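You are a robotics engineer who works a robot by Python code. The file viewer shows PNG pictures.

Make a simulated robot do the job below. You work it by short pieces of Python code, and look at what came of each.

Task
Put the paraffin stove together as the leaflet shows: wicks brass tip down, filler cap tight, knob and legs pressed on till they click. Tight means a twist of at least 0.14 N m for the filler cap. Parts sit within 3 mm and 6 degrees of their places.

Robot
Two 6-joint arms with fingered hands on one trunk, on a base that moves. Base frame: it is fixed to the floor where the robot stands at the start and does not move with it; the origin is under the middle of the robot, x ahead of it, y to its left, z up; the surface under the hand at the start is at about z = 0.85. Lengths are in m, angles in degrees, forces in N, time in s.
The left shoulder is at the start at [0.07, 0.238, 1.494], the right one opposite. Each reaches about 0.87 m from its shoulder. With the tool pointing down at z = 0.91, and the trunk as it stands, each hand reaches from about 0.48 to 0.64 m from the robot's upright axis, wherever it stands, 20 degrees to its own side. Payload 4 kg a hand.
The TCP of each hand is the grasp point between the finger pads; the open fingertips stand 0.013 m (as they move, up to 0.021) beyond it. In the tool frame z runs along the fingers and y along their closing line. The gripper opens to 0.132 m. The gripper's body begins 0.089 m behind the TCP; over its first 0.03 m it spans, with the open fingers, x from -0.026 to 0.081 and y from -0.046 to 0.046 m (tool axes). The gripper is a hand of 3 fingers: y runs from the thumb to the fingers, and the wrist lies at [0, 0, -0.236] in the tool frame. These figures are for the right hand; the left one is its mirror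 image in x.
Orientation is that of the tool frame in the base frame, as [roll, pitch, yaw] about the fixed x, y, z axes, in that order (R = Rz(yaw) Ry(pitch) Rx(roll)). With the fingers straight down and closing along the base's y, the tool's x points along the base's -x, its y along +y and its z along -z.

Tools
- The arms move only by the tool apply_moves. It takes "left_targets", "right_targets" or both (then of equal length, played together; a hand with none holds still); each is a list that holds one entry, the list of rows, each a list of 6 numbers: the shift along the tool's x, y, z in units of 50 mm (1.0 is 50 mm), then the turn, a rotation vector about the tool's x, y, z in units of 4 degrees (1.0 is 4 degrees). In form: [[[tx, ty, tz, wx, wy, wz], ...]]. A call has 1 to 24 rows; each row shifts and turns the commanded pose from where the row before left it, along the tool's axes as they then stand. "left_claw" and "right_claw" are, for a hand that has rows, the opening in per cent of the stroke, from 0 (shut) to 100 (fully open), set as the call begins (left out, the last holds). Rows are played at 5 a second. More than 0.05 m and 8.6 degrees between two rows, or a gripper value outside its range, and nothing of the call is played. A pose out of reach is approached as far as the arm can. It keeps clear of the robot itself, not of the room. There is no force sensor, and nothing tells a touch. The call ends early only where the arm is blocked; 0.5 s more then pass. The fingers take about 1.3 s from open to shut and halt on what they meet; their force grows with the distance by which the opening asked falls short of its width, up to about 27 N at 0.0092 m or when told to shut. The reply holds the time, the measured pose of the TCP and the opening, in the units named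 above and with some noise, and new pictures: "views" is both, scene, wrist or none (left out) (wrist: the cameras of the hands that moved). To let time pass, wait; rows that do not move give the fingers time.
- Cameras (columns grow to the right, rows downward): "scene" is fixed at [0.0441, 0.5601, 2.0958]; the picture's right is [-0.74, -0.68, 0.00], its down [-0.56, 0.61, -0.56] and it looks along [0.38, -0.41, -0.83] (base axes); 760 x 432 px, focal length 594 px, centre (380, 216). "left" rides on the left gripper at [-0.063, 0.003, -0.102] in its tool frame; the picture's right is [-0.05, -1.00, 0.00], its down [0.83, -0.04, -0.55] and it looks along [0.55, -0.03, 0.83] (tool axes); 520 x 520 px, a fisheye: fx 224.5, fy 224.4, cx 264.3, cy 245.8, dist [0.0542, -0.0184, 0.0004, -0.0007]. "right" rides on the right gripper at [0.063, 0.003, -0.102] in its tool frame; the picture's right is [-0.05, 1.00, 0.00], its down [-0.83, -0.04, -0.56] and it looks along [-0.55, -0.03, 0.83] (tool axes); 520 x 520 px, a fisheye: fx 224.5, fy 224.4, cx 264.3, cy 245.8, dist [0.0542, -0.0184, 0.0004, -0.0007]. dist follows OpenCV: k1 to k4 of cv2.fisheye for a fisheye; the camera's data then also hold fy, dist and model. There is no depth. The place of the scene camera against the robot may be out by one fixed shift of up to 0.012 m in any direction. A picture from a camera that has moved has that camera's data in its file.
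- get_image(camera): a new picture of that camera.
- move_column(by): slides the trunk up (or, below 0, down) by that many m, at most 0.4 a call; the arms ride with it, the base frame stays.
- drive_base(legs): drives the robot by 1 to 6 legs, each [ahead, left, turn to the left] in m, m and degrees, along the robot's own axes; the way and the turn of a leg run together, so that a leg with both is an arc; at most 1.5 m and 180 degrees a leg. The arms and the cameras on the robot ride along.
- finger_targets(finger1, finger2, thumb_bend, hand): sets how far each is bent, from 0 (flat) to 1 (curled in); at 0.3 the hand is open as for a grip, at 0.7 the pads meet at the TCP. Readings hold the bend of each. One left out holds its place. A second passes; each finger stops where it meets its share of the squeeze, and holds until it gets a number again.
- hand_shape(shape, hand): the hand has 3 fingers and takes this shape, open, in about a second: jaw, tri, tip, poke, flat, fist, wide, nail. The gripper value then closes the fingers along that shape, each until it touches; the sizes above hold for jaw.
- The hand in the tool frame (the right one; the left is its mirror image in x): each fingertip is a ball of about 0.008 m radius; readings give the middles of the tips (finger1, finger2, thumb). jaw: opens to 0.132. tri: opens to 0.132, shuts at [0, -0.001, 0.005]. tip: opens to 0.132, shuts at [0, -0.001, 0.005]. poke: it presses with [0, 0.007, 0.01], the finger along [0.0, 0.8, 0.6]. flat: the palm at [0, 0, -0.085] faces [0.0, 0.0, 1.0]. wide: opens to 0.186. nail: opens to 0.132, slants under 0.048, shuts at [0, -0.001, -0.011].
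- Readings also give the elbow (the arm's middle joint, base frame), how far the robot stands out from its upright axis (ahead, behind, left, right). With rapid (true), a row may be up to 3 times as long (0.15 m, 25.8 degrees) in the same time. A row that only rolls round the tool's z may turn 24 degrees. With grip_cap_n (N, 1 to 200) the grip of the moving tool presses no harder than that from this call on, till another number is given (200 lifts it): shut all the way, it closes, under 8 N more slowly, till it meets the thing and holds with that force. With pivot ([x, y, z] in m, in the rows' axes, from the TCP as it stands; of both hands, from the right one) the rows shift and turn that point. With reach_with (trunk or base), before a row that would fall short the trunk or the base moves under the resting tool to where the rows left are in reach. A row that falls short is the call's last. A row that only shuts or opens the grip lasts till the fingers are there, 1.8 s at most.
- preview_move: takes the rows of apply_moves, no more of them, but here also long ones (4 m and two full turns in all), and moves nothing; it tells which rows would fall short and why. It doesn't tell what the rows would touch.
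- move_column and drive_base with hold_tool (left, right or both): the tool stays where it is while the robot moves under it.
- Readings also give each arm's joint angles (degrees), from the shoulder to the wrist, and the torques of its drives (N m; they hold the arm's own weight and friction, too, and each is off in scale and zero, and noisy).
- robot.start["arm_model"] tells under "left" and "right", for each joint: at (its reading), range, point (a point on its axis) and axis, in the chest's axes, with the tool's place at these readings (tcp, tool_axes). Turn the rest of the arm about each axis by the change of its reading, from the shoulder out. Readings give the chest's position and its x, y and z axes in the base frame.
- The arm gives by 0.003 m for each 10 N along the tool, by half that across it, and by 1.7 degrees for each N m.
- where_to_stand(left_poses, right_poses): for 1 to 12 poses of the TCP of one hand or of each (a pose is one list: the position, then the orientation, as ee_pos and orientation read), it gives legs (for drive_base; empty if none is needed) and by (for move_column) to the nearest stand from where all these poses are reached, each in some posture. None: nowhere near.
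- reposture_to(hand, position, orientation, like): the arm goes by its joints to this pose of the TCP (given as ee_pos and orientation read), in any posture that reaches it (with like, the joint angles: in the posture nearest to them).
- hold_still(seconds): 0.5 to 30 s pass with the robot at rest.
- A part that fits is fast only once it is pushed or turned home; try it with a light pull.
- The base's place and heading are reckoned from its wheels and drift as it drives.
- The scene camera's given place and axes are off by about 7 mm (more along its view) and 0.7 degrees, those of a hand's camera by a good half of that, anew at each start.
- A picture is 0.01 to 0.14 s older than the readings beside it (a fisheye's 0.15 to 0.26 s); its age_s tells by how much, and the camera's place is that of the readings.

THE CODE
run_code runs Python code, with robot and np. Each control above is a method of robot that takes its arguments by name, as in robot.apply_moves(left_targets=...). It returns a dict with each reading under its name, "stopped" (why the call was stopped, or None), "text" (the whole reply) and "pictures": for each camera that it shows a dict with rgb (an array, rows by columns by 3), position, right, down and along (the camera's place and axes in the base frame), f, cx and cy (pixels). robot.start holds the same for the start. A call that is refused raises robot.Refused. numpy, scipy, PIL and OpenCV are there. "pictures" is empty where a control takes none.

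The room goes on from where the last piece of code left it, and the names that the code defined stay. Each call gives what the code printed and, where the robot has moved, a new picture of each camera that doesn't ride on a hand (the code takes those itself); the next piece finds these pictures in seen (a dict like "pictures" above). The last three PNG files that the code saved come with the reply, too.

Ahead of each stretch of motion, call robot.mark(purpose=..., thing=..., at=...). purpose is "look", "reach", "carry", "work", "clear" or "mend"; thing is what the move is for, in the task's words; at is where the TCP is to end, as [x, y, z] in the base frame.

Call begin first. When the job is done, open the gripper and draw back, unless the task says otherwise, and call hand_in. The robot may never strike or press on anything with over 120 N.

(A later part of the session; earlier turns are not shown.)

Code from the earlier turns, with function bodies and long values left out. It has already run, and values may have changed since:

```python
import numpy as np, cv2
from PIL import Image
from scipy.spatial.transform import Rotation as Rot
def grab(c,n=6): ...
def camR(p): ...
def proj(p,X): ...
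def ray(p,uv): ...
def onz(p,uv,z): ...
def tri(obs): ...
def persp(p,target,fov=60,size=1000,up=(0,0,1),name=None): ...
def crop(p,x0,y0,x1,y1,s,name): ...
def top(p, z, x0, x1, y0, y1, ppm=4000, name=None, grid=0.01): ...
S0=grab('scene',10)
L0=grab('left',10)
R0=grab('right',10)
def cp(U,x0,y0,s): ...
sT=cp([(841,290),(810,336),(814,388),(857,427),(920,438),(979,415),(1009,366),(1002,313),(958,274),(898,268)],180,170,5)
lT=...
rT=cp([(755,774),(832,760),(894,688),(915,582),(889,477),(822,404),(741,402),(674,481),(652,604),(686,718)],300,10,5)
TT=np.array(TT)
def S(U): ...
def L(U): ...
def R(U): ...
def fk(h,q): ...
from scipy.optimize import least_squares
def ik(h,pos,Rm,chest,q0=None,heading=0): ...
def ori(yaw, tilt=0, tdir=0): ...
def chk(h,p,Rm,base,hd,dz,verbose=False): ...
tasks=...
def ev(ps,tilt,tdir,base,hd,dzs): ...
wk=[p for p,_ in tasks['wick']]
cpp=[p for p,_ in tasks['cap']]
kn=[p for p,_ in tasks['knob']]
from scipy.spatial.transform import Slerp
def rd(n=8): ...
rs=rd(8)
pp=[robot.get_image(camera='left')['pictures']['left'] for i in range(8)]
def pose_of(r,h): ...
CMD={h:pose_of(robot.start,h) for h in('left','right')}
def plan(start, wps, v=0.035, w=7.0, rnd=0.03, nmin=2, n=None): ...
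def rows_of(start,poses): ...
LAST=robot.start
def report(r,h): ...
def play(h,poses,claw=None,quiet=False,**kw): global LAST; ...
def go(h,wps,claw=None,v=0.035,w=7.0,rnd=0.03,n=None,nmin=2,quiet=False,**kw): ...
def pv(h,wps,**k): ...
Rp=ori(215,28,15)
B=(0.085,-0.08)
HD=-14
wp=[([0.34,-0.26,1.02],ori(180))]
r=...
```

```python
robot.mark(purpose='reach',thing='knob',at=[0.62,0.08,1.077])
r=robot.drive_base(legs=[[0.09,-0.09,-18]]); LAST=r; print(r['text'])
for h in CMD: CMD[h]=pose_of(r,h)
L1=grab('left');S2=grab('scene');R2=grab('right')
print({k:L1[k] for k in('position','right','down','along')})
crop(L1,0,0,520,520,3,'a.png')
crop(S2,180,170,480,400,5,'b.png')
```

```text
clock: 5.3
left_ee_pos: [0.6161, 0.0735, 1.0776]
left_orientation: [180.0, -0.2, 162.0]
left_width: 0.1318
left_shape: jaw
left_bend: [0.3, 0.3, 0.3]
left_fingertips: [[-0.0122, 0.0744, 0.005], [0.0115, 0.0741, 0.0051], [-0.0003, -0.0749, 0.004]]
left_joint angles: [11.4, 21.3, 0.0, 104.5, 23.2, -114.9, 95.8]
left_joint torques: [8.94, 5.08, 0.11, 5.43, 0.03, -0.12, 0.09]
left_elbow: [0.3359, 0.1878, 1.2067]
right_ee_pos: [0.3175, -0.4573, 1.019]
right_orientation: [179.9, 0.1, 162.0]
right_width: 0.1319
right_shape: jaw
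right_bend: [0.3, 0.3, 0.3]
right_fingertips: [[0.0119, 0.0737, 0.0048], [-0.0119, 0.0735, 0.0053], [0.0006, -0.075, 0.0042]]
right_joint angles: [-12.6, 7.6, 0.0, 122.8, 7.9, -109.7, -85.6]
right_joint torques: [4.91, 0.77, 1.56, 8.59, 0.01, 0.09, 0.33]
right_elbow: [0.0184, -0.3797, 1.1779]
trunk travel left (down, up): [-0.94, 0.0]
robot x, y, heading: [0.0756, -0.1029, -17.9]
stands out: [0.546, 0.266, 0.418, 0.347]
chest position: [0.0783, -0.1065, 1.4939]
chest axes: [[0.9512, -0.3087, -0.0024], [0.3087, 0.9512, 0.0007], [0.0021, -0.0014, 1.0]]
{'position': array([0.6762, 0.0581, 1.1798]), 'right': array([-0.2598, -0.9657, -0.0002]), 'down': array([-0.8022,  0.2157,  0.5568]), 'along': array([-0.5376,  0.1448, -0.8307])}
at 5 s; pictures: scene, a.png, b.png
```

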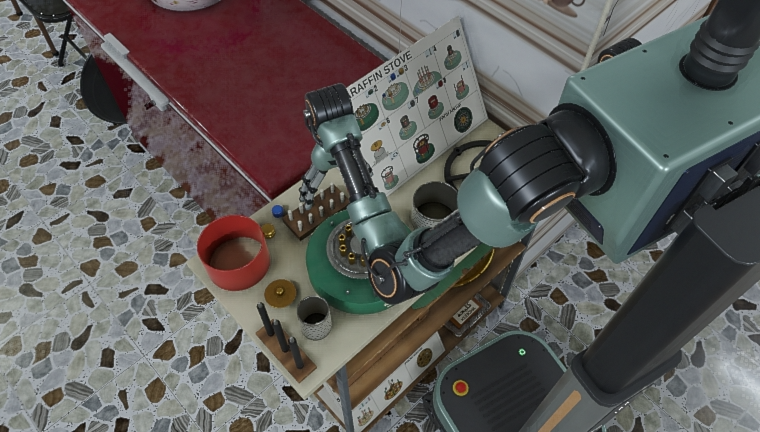

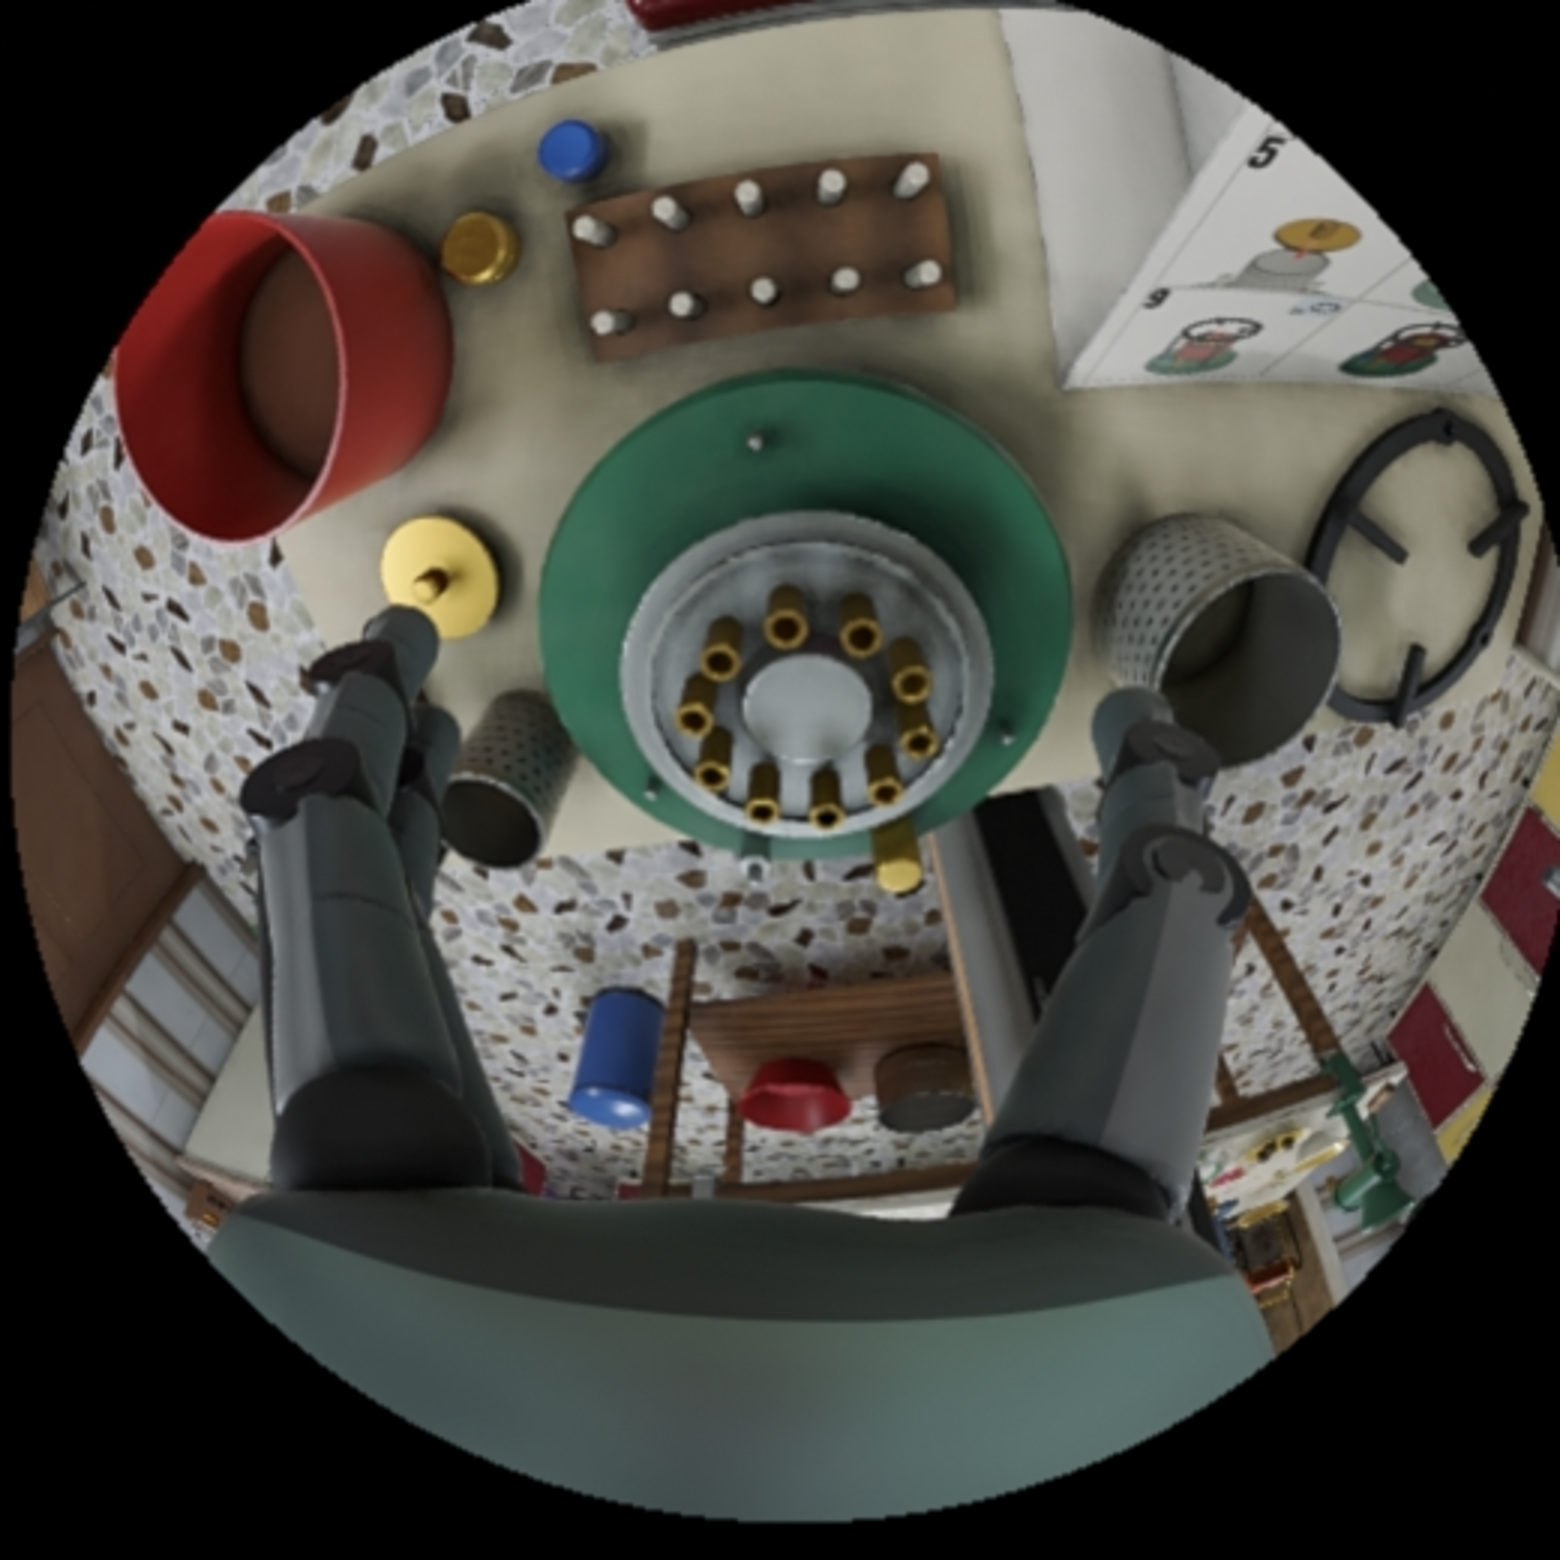

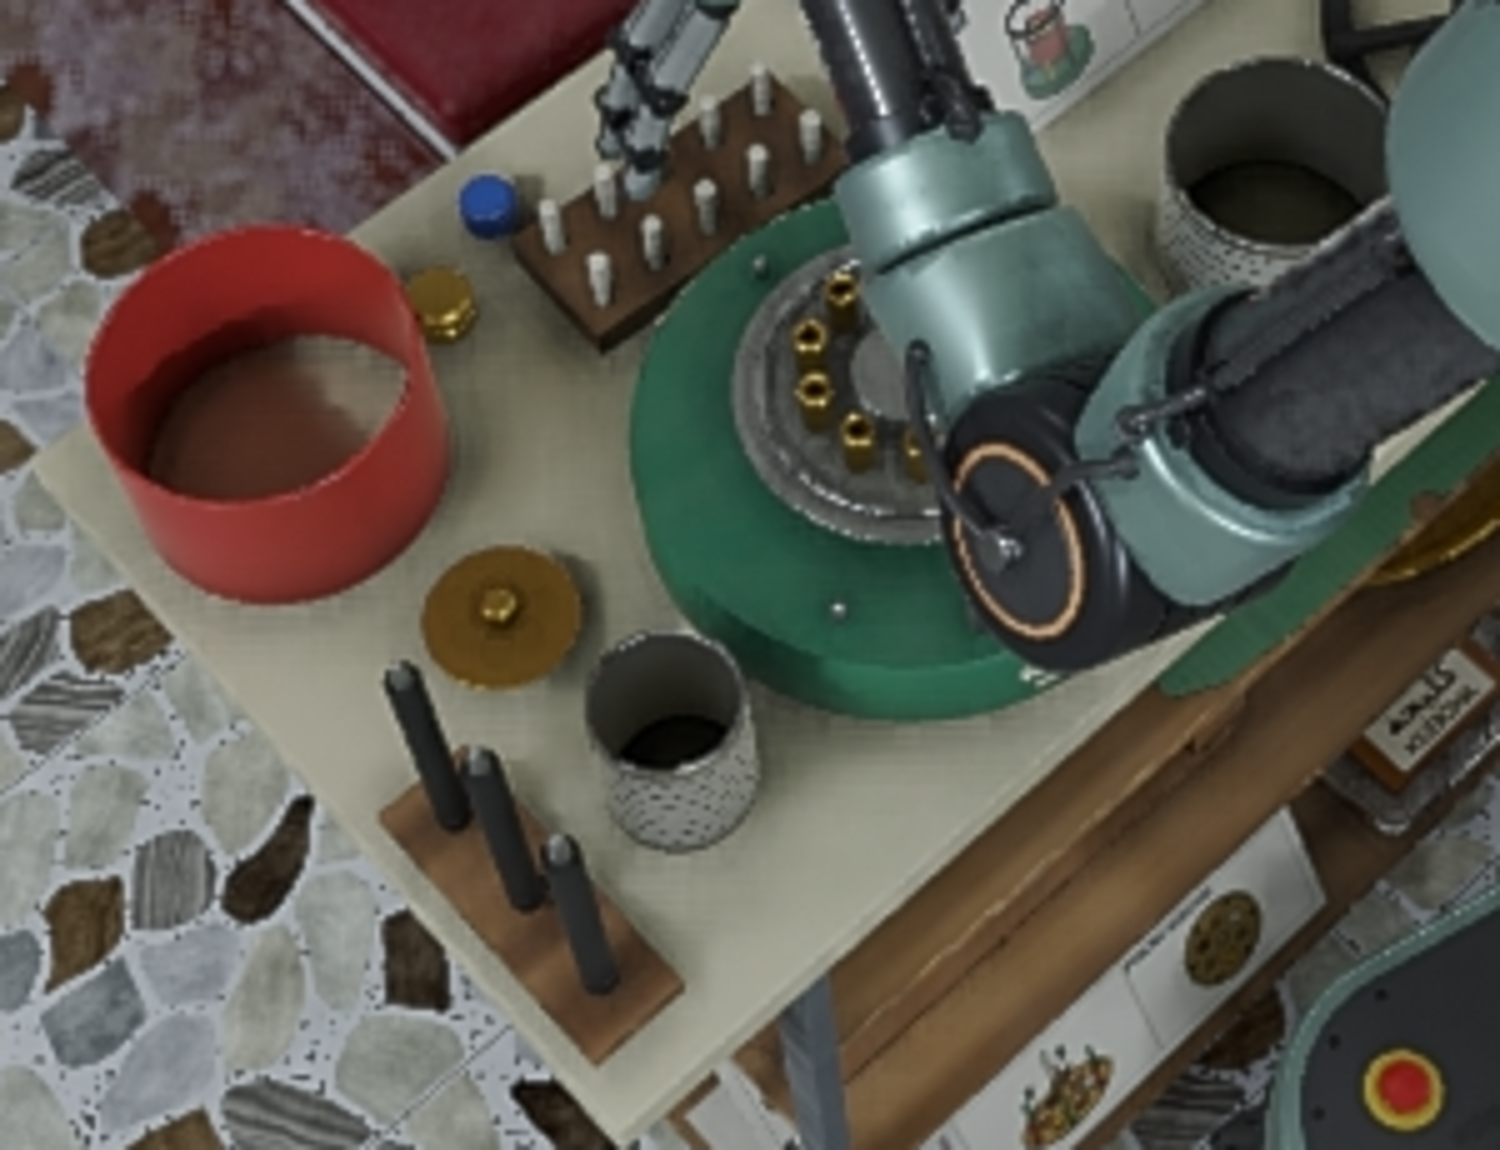

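```python
_=top(L1,0.9617,0.475,0.60,0.025,0.155,ppm=8000,name='a.png')
crop(L1,135,25,335,125,8,'b.png')
def toolpose(p,h):
    # tool pose from the given camera pose and the nominal mount
    Rm,tm=MOUNT[h]; R_=camR(p)@Rm.T; return p['position']-R_@tm,R_
MOUNT={}
for h,lst in dict(left=[(L0,robot.start),(L1,LAST)],right=[(R0,robot.start),(R2,LAST)]).items():
    Rs=[];ts=[]
    for p,r in lst:
        t,R_=pose_of(r,h); Rs.append(R_.T@camR(p)); ts.append(R_.T@(p['position']-t))
    print(h,ts,[np.round(Rot.from_matrix(x).as_euler('xyz',degrees=True),2) for x in Rs])
    MOUNT[h]=(Rot.from_matrix(Rs).mean().as_matrix(),np.mean(ts,0))
def circle3(c,r,n,k=40):
    n=np.asarray(n,float);n/=np.linalg.norm(n);a=np.cross(n,[0.3,0.5,0.8]);a/=np.linalg.norm(a);b=np.cross(n,a)
    t=np.linspace(0,2*np.pi,k,endpoint=False)[:,None]; return np.asarray(c)+r*(np.cos(t)*a+np.sin(t)*b)
def overlay(p,curves,box,s,name=None,col=(255,0,255)):
    x0,y0,x1,y1=box; im=np.array(Image.fromarray(p['rgb'][y0:y1,x0:x1]).resize(((x1-x0)*s,(y1-y0)*s),Image.BICUBIC))
    for c in curves:
        uv=(proj(p,np.atleast_2d(c))-[x0,y0]+0.5)*s-0.5
        for u in uv: cv2.circle(im,(int(round(u[0])),int(round(u[1]))),1,col,-1)
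    if name: Image.fromarray(im).save(name)
    return im
t,R_=toolpose(L1,'left'); tips=[t+R_@np.array(f) for f in LAST['left_fingertips']]
cs=[circle3(c,0.008,c-L1['position']) for c in tips]
Image.fromarray(np.hstack([overlay(L1,cs,(100,190,170,280),10),overlay(L1,cs,(350,190,420,280),10)])).save('c.png')
```

```text
left [array([-0.0629,  0.0031, -0.1031]), array([-0.0616,  0.0039, -0.1024])] [array([-33.71,   0.01, -93.03]), array([-33.63,  -0.  , -92.94])]
right [array([ 0.0628,  0.0033, -0.1033]), array([ 0.0625,  0.0047, -0.1052])] [array([-33.88,  -0.07,  93.05]), array([-33.75,  -0.03,  92.92])]
at 5 s; pictures: a.png, b.png, c.png
```

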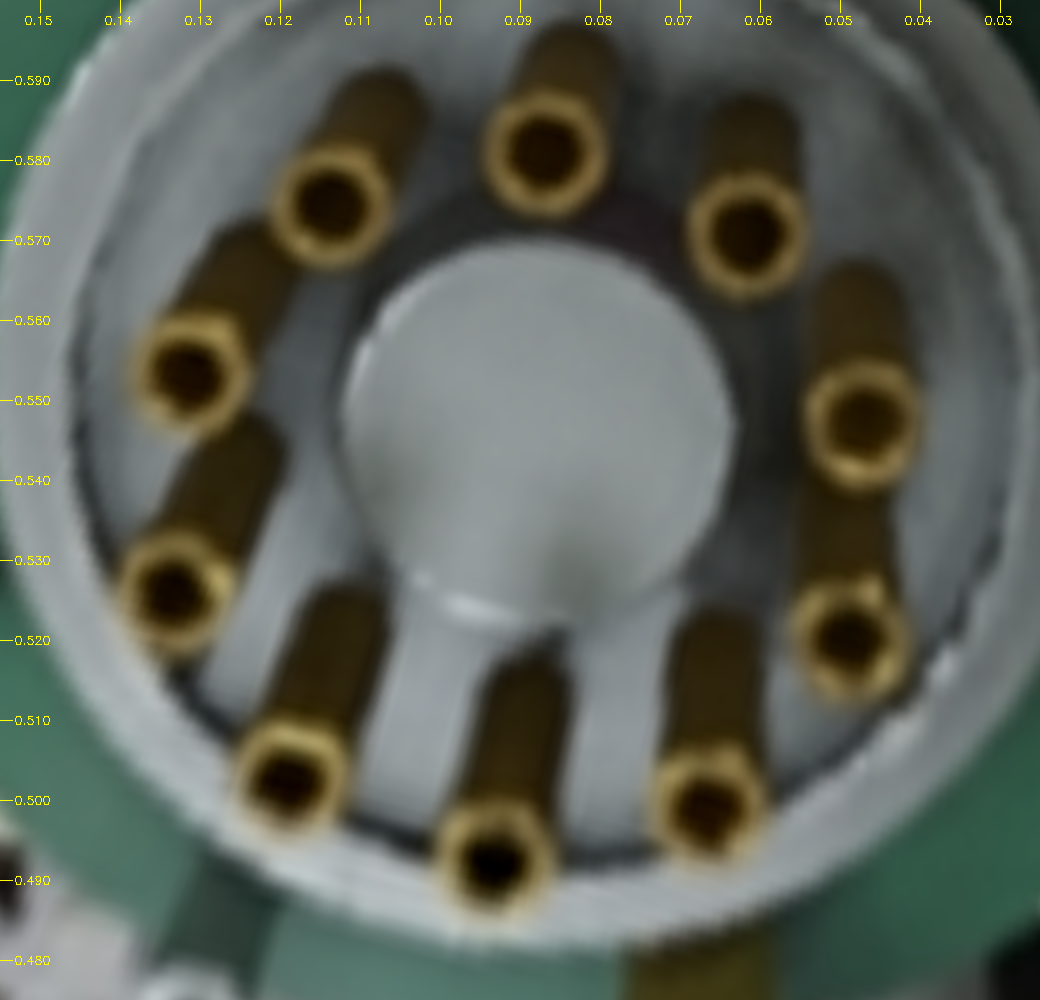

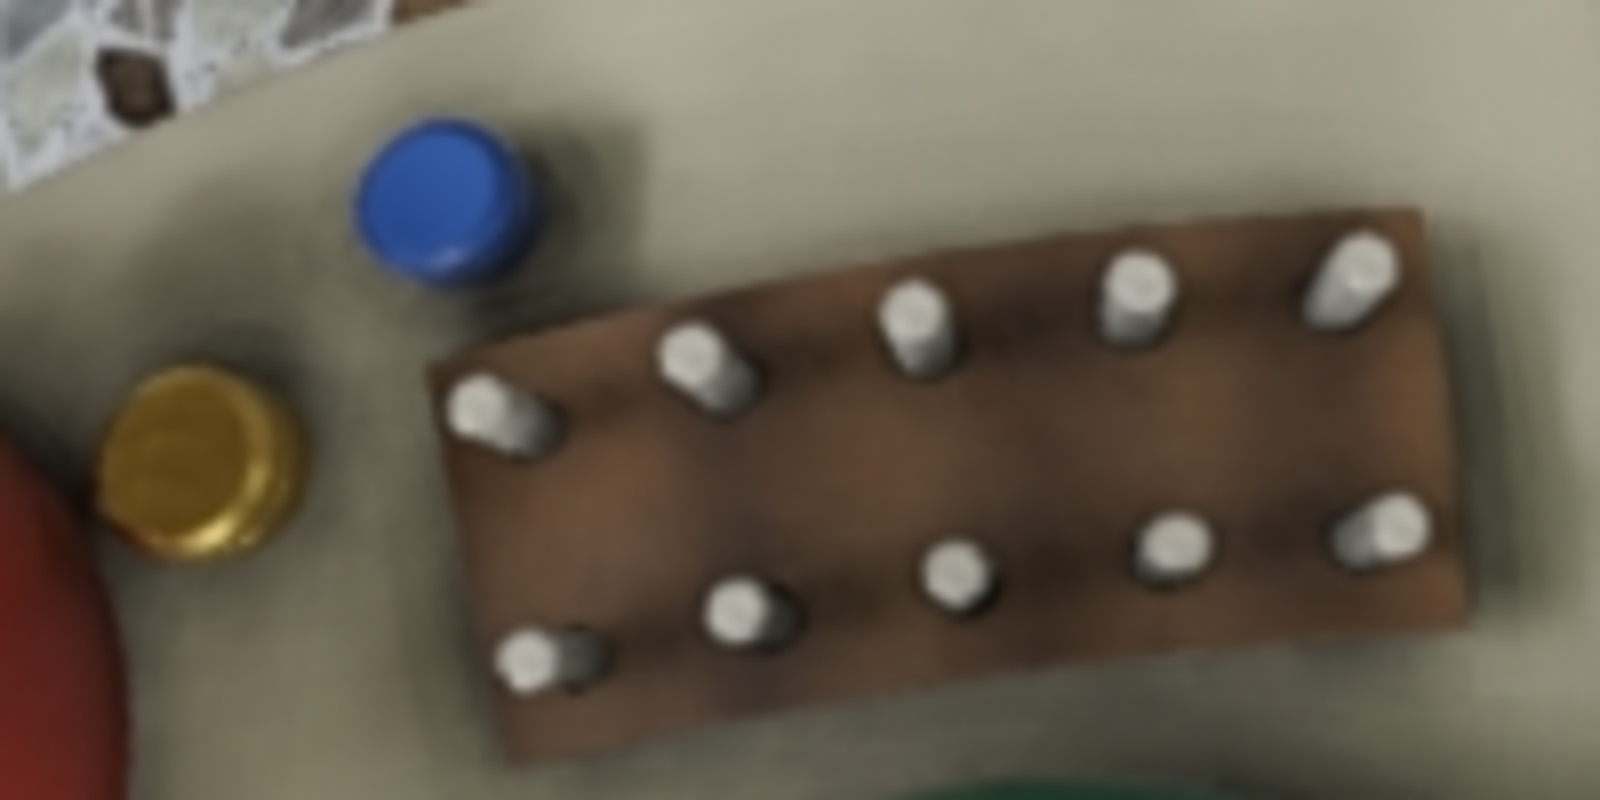

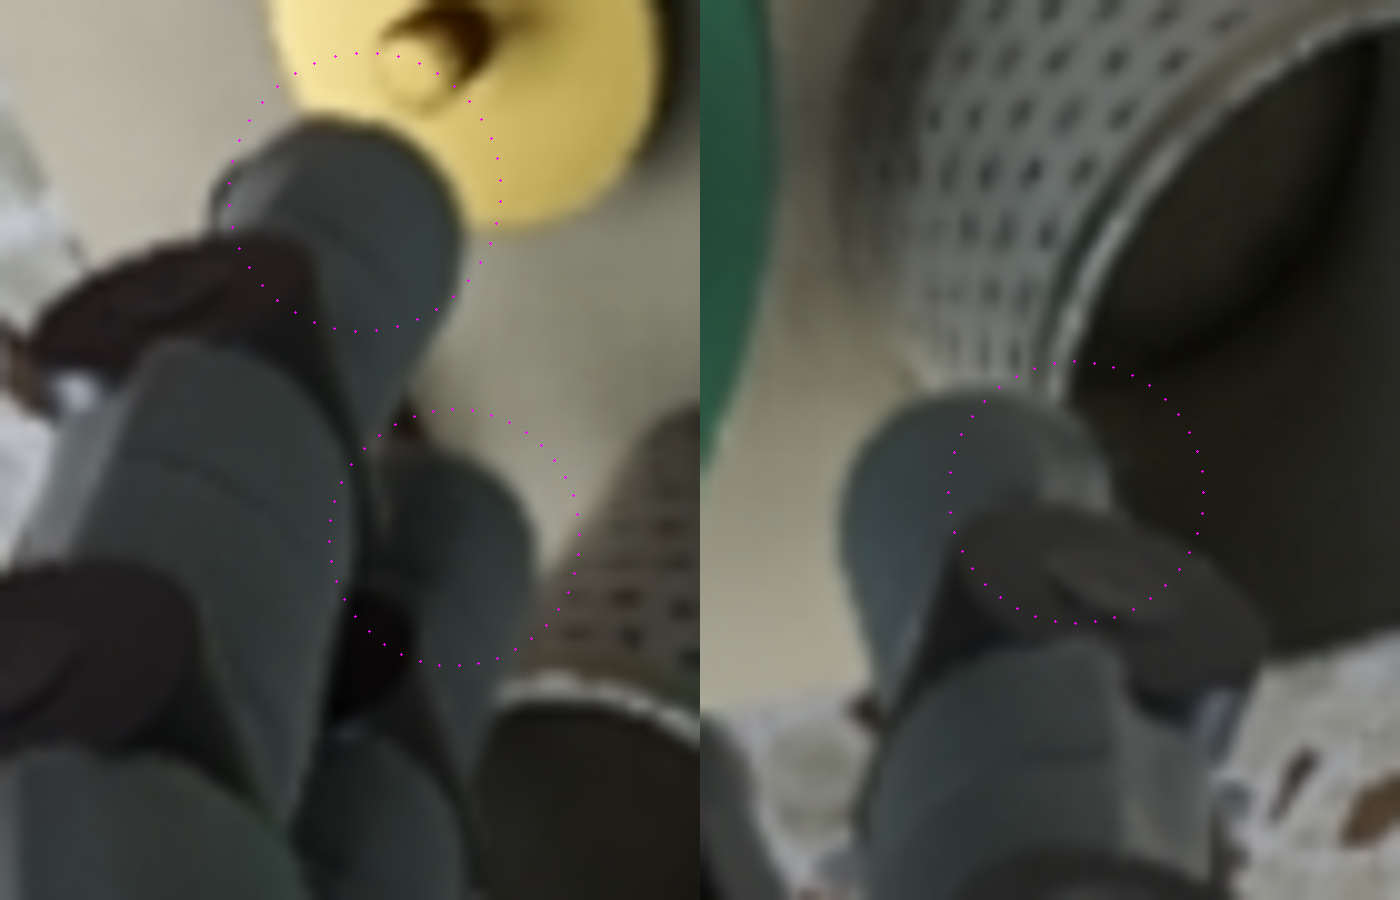

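```python
def patch(p,X,half=0.012,ppm=8000):
    n=int(half*ppm); a=np.arange(-n,n+1)/ppm; u,v=np.meshgrid(a,a)
    G=np.stack([X[0]-v,X[1]-u,np.full(u.shape,X[2])],-1); m=proj(p,G).astype(np.float32)
    return cv2.remap(p['rgb'],m[...,0],m[...,1],cv2.INTER_CUBIC),G
def peak(sc):
    i,j=np.unravel_index(np.argmax(sc),sc.shape); return i,j
def find_tube(p,X,search=0.004):
    ppm=8000; im,G=patch(p,X,0.008+search,ppm); g=np.log(im[...,0].astype(np.float32)+25)
    n=int(0.008*ppm); a=np.arange(-n,n+1)/ppm; rr=np.hypot(*np.meshgrid(a,a))
    pos=np.exp(-((rr-0.0058)/0.0009)**2); neg=np.exp(-((rr-0.0031)/0.0009)**2)
    T=(pos/pos.sum()-neg/neg.sum()).astype(np.float32)
    sc=cv2.matchTemplate(g,T,cv2.TM_CCORR); i,j=peak(sc)
    return proj(p,G[i+n,j+n]),float(sc[i,j])
def find_disc(p,X,r=0.0045,search=0.003):
    ppm=8000; hh=r+0.003; im,G=patch(p,X,hh+search,ppm); g=np.clip(im.astype(np.float32).min(2),0,255)
    n=int(hh*ppm); a=np.arange(-n,n+1)/ppm; rr=np.hypot(*np.meshgrid(a,a))
    pos=np.exp(-((rr-r+0.0011)/0.0008)**2); neg=np.exp(-((rr-r-0.0011)/0.0008)**2)
    T=(pos/pos.sum()-neg/neg.sum()).astype(np.float32)
    sc=cv2.matchTemplate(g,T,cv2.TM_CCORR); i,j=peak(sc)
    return proj(p,G[i+n,j+n]),float(sc[i,j])
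PIC={}  # name -> (picture, camera, stand)
OBS=[]  # (picture name, landmark, uv, sigma)
def addpic(n,p,cam,stand): PIC[n]=(p,cam,stand)
addpic('S0',S0,'scene',0);addpic('L0',L0,'left',0);addpic('R0',R0,'right',0);addpic('L1',L1,'left',1)
for i in range(10):
    for n,uv in (('L0',lT[i]),('R0',rT[i])):
        p=PIC[n][0]; u,s=find_tube(p,onz(p,uv,0.9617),0.002); OBS.append((n,'T%d'%i,u,0.3))
    u,s=find_tube(L1,TT[i]); OBS.append(('L1','T%d'%i,u,0.2)); OBS.append(('S0','T%d'%i,sT[i],0.3))
wl=cp([(1400,525),(1177,543),(955,575),(735,610),(526,660),(1366,267),(1139,285),(914,314),(690,356),(478,407)],135,25,8)
ws=cp([(810,120),(758,154),(705,188),(652,224),(599,262),(761,72),(709,104),(657,138),(603,174),(548,209)],180,170,5)
for i in range(10):
    u,s=find_disc(L1,onz(L1,wl[i],0.91),search=0.0015); OBS.append(('L1','W%d'%i,u,0.25)); OBS.append(('S0','W%d'%i,ws[i],0.4))
for k,U in {0:(287,1063),1:(382,1072),5:(252,1178),6:(343,1183)}.items(): OBS.append(('R0','W%d'%k,R(U)[1],0.5))
def o(n,lm,uv,s=0.5): OBS.append((n,lm,np.asarray(uv,float),s))
def l1(U): return cp(U,0,0,3)
o('L1','knob',cp((436,200),135,25,8));o('S0','knob',S((487,200))[1])
o('L1','cap',cp((180,458),135,25,8));o('S0','cap',S((441,293))[1])
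o('L1','spindle',l1((755,874)),1);o('S0','spindle',S((987,586))[1]);o('L0','spindle',L((972,999))[1],1)
o('L1','neck',l1((899,875)));o('S0','neck',S((1119,482))[1]);o('L0','neck',L((1151,1077))[1])
o('L1','studA',l1((756,442)));o('S0','studA',S((760,262))[1]);o('R0','studA',R((582,928))[1],1)
o('L1','studB',l1((651,795)));o('S0','studB',S((838,605))[1]);o('L0','studB',L((842,774))[1],1)
o('L1','studC',l1((1007,739)));o('S0','studC',S((1135,360))[1]);o('R0','studC',R((393,268))[1],1)
o('L1','sprk',l1((425,592)));o('S0','sprk',S((498,602))[1]);o('L0','sprk',L((520,226))[1]);o('R0','sprk',R((914,860))[1])
# fingertip outlines in the left picture
TIPOBS=[(np.array(LAST['left_fingertips'][0]),cp([(330,115),(390,128),(440,175),(460,240)],100,190,10)),
        (np.array(LAST['left_fingertips'][1]),cp([(450,447),(500,475),(530,530),(535,570)],100,190,10)),
        (np.array(LAST['left_fingertips'][2]),cp([(280,388),(200,420),(155,475),(140,540),(360,410)],350,190,10))]
MOUNT['left']=(MOUNT['left'][0],np.array([-0.0628,0.0032,-0.1024])); MOUNT['right']=(MOUNT['right'][0],np.array([0.0628,0.0032,-0.1024]))
CAL={c:np.zeros(6) for c in('left','right','scene')}; DR={0:np.zeros(3)}; CUR=1; PD={}
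def fix(p,cam,stand=None,cal=None,dr=None,pd=None):
    cal=CAL[cam] if cal is None else cal
    Rc=camR(p); pos=p['position']+Rc@cal[:3]; Rc=Rc@Rot.from_rotvec(cal[3:]).as_matrix()
    if cam=='scene': stand=0
    if stand is not None and stand!=CUR:
        d=DR[stand] if dr is None else dr
        Z=Rot.from_euler('z',d[2]).as_matrix(); c=np.array([0.55,0.09,0]); pos=Z@(pos-c)+c+[d[0],d[1],0]; Rc=Z@Rc
    if pd is not None:
        pos=pos+pd[:3]; Rc=Rot.from_rotvec(pd[3:]).as_matrix()@Rc
    q=dict(p); q.update(position=pos,right=Rc[:,0],down=Rc[:,1],along=Rc[:,2]); return q
LM={}
def BA(verbose=True,sp=0.0004,sr=0.001,names=None):
    global RING
    pn=[n for n in PIC if names is None or n in names]; ob=[x for x in OBS if x[0] in pn]
    lms=sorted({x[1] for x in ob if x[1][0]!='T'}); st=sorted({PIC[n][2] for n in pn}-{CUR}|{0})
    for l in lms:
        if l not in LM: LM[l]=tri([(fix(*PIC[n]),uv) for n,k,uv,s in ob if k==l])[0]
    hp=[n for n in pn if PIC[n][1]!='scene']
    x0=np.r_[CAL['left'],CAL['right'],CAL['scene'],np.ravel([DR.get(s,np.zeros(3)) for s in st]),RING,0.008,np.ravel([LM[l] for l in lms]),np.ravel([PD.get(n,np.zeros(6)) for n in hp])]
    by={n:([x[1] for x in ob if x[0]==n],np.array([x[2] for x in ob if x[0]==n]),np.array([x[3] for x in ob if x[0]==n])) for n in pn}
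    def unpack(x):
        cal=dict(left=x[:6],right=x[6:12],scene=x[12:18]); k=18; dr={}
        for s in st: dr[s]=x[k:k+3];k+=3
        ring=x[k:k+5];k+=5; tr=x[k];k+=1; lm={}
        for l in lms: lm[l]=x[k:k+3];k+=3
        for i in range(10): a=ring[4]+i*np.pi/5; lm['T%d'%i]=ring[:3]+ring[3]*np.array([np.cos(a),np.sin(a),0])
        pd={}
        for n in hp: pd[n]=x[k:k+6];k+=6
        return cal,dr,ring,tr,lm,pd
    def res(x,det=False):
        cal,dr,ring,tr,lm,pd=unpack(x); out=[];D={}
        for n in pn:
            if not by[n][0]: continue
            p,c,s=PIC[n]; q=fix(p,c,s,cal[c],dr.get(s),pd.get(n)); e=proj(q,np.array([lm[l] for l in by[n][0]]))-by[n][1]
            D[n]=e; out.append((e/by[n][2][:,None]).ravel())
        Rm,tm=MOUNT['left']; q=dict(L1); q.update(position=tm,right=Rm[:,0],down=Rm[:,1],along=Rm[:,2]); q=fix(q,'left',None,cal['left'])
        te=[]
        for c,uv in TIPOBS:
            d=ray(q,uv); v=c-q['position']; te.append(np.linalg.norm(np.cross(d,v),axis=1)-tr)
        te=np.concatenate(te); out.append(te/0.001); out.append([(tr-0.008)/0.0007]); D['tips']=te*1000
        for c in('left','right'): out+= [cal[c][:3]/0.003,cal[c][3:]/0.006]
        out+=[cal['scene'][:3]/0.012,cal['scene'][3:]/0.012]
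        for s in st: out.append(dr[s]/[0.004,0.004,0.008])
        for n in hp: out+=[pd[n][:3]/sp,pd[n][3:]/sr]
        return D if det else np.concatenate(out)
    s=least_squares(res,x0,loss='soft_l1',f_scale=2.0,x_scale=0.001)
    cal,dr,RING,tr,lm,pd=unpack(s.x); CAL.update(cal);DR.update(dr);LM.update(lm);PD.update(pd)
    cov=np.linalg.inv(s.jac.T@s.jac); sd=np.sqrt(np.diag(cov))
    if verbose:
        for i,c in enumerate(cal): print(c,np.round(cal[c][:3]*1000,1),np.round(np.degrees(cal[c][3:]),2),'sd',np.round(sd[6*i:6*i+3]*1000,1),np.round(np.degrees(sd[6*i+3:6*i+6]),2))
        k=18+3*len(st); print('drift',dr,'ring',RING,'sd',np.round(sd[k:k+5]*1000,2),'tip r',round(tr,4))
        D=res(s.x,True); print({n:round(float(np.sqrt((e**2).mean())),2) for n,e in D.items()})
        print({n:np.round(v[:3]*1000,1).tolist() for n,v in pd.items()})
RING=np.array([0.538,0.090,0.9617,0.045,np.radians(-4.5)])
BA()
for l in LM: print(l,LM[l])
```

```text
left [ 5.3 -1.1 -3.8] [ 0.08 -0.16 -0.02] sd [0.6 0.8 1.1] [0.16 0.16 0.17]
right [-1.3 -3.9  2.6] [-0.11  0.   -0.07] sd [2.6 1.8 1.5] [0.2  0.2  0.21]
scene [-4.4  3.1 13.6] [-0.17  0.17  0.1 ] sd [5.7 5.9 6.9] [0.25 0.25 0.25]
drift {0: array([-0.0016,  0.0008,  0.002 ])} ring [ 0.5374  0.0851  0.9626  0.045  -0.0707] sd [1.15 0.77 1.83 0.27 3.9 ] tip r 0.0081
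{'S0': 0.17, 'L0': 0.22, 'R0': 0.24, 'L1': 0.12, 'tips': 0.4}
{'L0': [0.0, 0.0, -0.2], 'R0': [-0.0, -0.0, -0.1], 'L1': [0.0, -0.0, 0.3]}
W0 [ 0.691  -0.0043  0.9003]
W1 [0.695  0.0278 0.9002]
W2 [0.6987 0.0595 0.9024]
W3 [0.7027 0.0913 0.9021]
W4 [0.7062 0.1232 0.9013]
W5 [ 0.7306 -0.009   0.9001]
W6 [0.7346 0.0228 0.9002]
W7 [0.7382 0.0547 0.9014]
W8 [0.7423 0.0866 0.9003]
W9 [0.7463 0.1184 0.9005]
cap [0.7666 0.1762 0.8714]
knob [0.7931 0.1225 0.8659]
neck [0.4319 0.0647 0.9449]
spindle [0.443  0.1366 0.9366]
sprk [0.6201 0.2695 0.8748]
studA [0.6421 0.0775 0.9147]
studB [0.4912 0.1797 0.9154]
studC [ 0.4782 -0.0016  0.9152]
T0 [0.5823 0.0819 0.9626]
T1 [0.5756 0.109  0.9626]
T2 [0.5543 0.1269 0.9626]
T3 [0.5265 0.1288 0.9626]
T4 [0.5029 0.1141 0.9626]
T5 [0.4924 0.0883 0.9626]
T6 [0.4991 0.0613 0.9626]
T7 [0.5205 0.0434 0.9626]
T8 [0.5482 0.0414 0.9626]
T9 [0.5718 0.0561 0.9626]
at 5 s; pictures: none, as the robot has not moved
```

```python
from scipy.ndimage import map_coordinates, gaussian_filter1d
def F(n): 
    p,c,s=PIC[n]; return fix(p,c,s,pd=PD.get(n))
def hc(c,r,z,k=90,a0=0,a1=360):
    t=np.radians(np.linspace(a0,a1,k,endpoint=False)); return np.stack([c[0]+r*np.cos(t),c[1]+r*np.sin(t),np.full(k,z)],1)
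def fitcirc(obs,x0,fixed={}):
    # obs: list of (picture, uv array) on one level circle; x = cx,cy,r,z
    free=[i for i in range(4) if i not in fixed]
    def full(y):
        x=np.array(x0,float); x[free]=y
        for k,v in fixed.items(): x[k]=v
        return x
    def f(y):
        x=full(y); return np.concatenate([(np.linalg.norm(onz(p,np.atleast_2d(uv),x[3])[:,:2]-x[:2],axis=1)-x[2])*1000 for p,uv in obs])
    s=least_squares(f,np.array(x0,float)[free],loss='soft_l1',f_scale=0.5,x_scale=0.001); return full(s.x),round(float(np.sqrt(np.mean(s.fun**2))),2)
def edges(p,x,k=60,a0=0,a1=360,w=0.003,ch=None,sign=0):
    t=np.radians(np.linspace(a0,a1,k)); d=np.arange(-w,w+1e-9,0.0001); out=[]
    img=p['rgb'].astype(np.float32); img=img.mean(2) if ch is None else img@np.array(ch,np.float32)
    for a in t:
        X=np.stack([x[0]+(x[2]+d)*np.cos(a),x[1]+(x[2]+d)*np.sin(a),np.full(len(d),x[3])],1); uv=proj(p,X)
        g=np.gradient(gaussian_filter1d(map_coordinates(img,[uv[:,1],uv[:,0]],order=3,prefilter=False),2))
        g=np.abs(g) if sign==0 else g*sign; i=np.argmax(g[2:-2])+2; out.append(uv[i])
    return np.array(out)
C0=RING[:2]; fx={0:C0[0],1:C0[1]}
fL0,fR0,fL1,fS0=F('L0'),F('R0'),F('L1'),F('S0')
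print('plate outer',fitcirc([(fL1,l1([(810,510),(700,545),(920,545),(620,670),(994,670)])),(fL0,L([(1170,400),(1040,480),(1140,980),(1040,930)])[1]),(fR0,R([(680,248),(560,300),(690,875),(570,830)])[1])],[0,0,.08,.93],fx))
print('plate step',fitcirc([(fL1,l1([(810,541),(652,680),(962,680)])),(fL0,L([(1190,440),(1010,680),(1150,945)])[1]),(fR0,R([(700,295),(508,540),(690,838)])[1])],[0,0,.07,.93],fx))
print('boss',fitcirc([(fL1,l1([(810,654),(744,708),(872,708),(808,763)])),(fL0,L([(1228,610),(1160,700),(1289,700),(1215,810)])[1]),(fR0,R([(745,472),(678,570),(750,686)])[1])],[0,0,.025,.94],fx))
print('tank top',fitcirc([(fL1,l1([(810,378),(541,620),(1071,610),(800,862)])),(fL0,L([(742,620),(790,430),(1010,1070)])[1]),(fR0,R([(215,500),(290,215),(300,860),(590,985)])[1])],[0,0,.13,.9],fx))
CAS=fitcirc([(fL1,l1([(240,211),(290,238),(335,320),(343,390),(320,480),(232,541),(150,480),(117,380)])),(fS0,S([(260,226),(87,380),(240,502),(415,350),(130,275),(350,245),(360,460),(130,460)])[1]),(fR0,R([(1000,1102),(1046,1160),(790,1370),(830,1408),(880,1190),(960,1330)])[1])],[.73,.28,.07,.95]);print('casing rim',CAS)
INN=fitcirc([(fL0,L([(520,510),(692,660),(560,812),(400,660),(450,550),(640,555),(655,770)])[1]),(fS0,S([(665,634),(587,700),(668,769),(750,700)])[1]),(fL1,l1([(470,775),(545,830),(500,868),(442,810)]))],[.51,.26,.035,.94]);print('inner rim',INN)
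OUT=fitcirc([(fR0,np.array([(535,33),(424,138),(535,240),(650,135)])/2),(fS0,S([(1280,59),(1165,150),(1285,245),(1404,155)])[1]),(fL1,l1([(1265,567),(1340,640),(1155,680),(1240,765)]))],[.5,-.13,.055,.94]);print('outer rim',OUT)
print('holder',[onz(fL1,cp(u,135,25,8),0.868) for u in [(428,372),(1422,210),(1468,625),(505,765)]],tri([(fL1,cp((505,765),135,25,8)),(fS0,S((603,330))[1])]))
print('table',tri([(fL1,l1((1066,388))),(fR0,np.array([313.,170.5])),(fS0,cp((348,1162),320,10,6))]))
print('spreader',fitcirc([(fL0,L([(490,119),(371,235),(520,367),(640,255)])[1]),(fL1,l1([(428,516),(381,570),(498,590)])),(fR0,R([(905,758),(946,820),(872,935)])[1])],[.62,.27,.035,.86]))
```

```text
plate outer (array([0.5374, 0.0851, 0.0796, 0.9382]), 0.69)
plate step (array([0.5374, 0.0851, 0.0683, 0.9388]), 1.36)
boss (array([0.5374, 0.0851, 0.0261, 0.948 ]), 0.44)
tank top (array([0.5374, 0.0851, 0.1263, 0.9047]), 2.12)
casing rim (array([0.757 , 0.2794, 0.0717, 0.9442]), 2.19)
inner rim (array([0.5062, 0.266 , 0.0329, 0.9326]), 2.06)
outer rim (array([ 0.4956, -0.1255,  0.0553,  0.9341]), 1.25)
holder [array([0.7633, 0.1321, 0.868 ]), array([ 0.7446, -0.0277,  0.868 ]), array([ 0.6739, -0.0187,  0.868 ]), array([0.694 , 0.1412, 0.868 ])] (array([0.6928, 0.1388, 0.8736]), [array([0.8, 0.4]), array([-0.5, -0.1])])
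table (array([ 0.6274, -0.0658,  0.8571]), [array([-1. ,  0.6]), array([-0.5,  0.5]), array([ 0.2, -0.3])])
spreader (array([0.6205, 0.2691, 0.0363, 0.8603]), 0.18)
at 5 s; pictures: none, as the robot has not moved
```

```python
def refine(x,views,fixed={},it=3,w=0.003,ch=None):
    for k in range(it):
        x,e=fitcirc([(p,edges(p,x,40,a0,a1,w if k==0 else w*0.6,ch,sg)) for p,a0,a1,sg in views],x,fixed)
    return x,e
PL,e=refine([*C0,0.08,0.936],[(fL1,-100,80,-1),(fL0,10,190,-1),(fR0,-170,0,-1)],fx,ch=[1,0,0]);print(PL,e)
CAS,e=refine(CAS[0],[(fL1,-150,180,0),(fS0,0,360,0),(fR0,0,360,0)],w=0.004);print(CAS,e)
INN,e=refine(INN[0],[(fL0,0,360,0),(fS0,0,360,0)],w=0.003);print(INN,e)
OUT,e=refine(OUT[0],[(fR0,0,360,0),(fS0,0,360,0),(fL1,0,360,0)],w=0.003);print(OUT,e)
cs=[hc(PL,PL[2],PL[3]),hc(C0,0.068,0.9388),hc(C0,0.0261,0.948),hc(C0,0.1263,0.9047),hc(C0,0.1263,0.85),hc(CAS,CAS[2],CAS[3]),hc(CAS,CAS[2],0.85),hc(INN,INN[2],INN[3]),hc(INN,INN[2],0.85),hc(OUT,OUT[2],OUT[3]),hc(OUT,OUT[2],0.85),
 hc(LM['knob'],0.013,0.869,24),hc(LM['knob'],0.013,0.85,24),hc(LM['cap'],0.015,0.871,24),hc(LM['cap'],0.015,0.85,24),hc(LM['neck'],0.0115,0.945,24)]
_=overlay(fL1,cs,(30,30,460,310),4,'a.png');_=overlay(fL0,cs,(220,0,520,240),5,'b.png');_=overlay(F('S0')|{'rgb':S2['rgb']},cs,(180,170,480,400),5,'c.png')
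```

```text
[0.5374 0.0851 0.0802 0.9343] 0.34
[0.7571 0.2807 0.0708 0.9444] 1.19
[0.5059 0.2676 0.0321 0.9387] 0.94
[ 0.4952 -0.1258  0.0537  0.9355] 0.66
at 5 s; pictures: a.png, b.png, c.png
```

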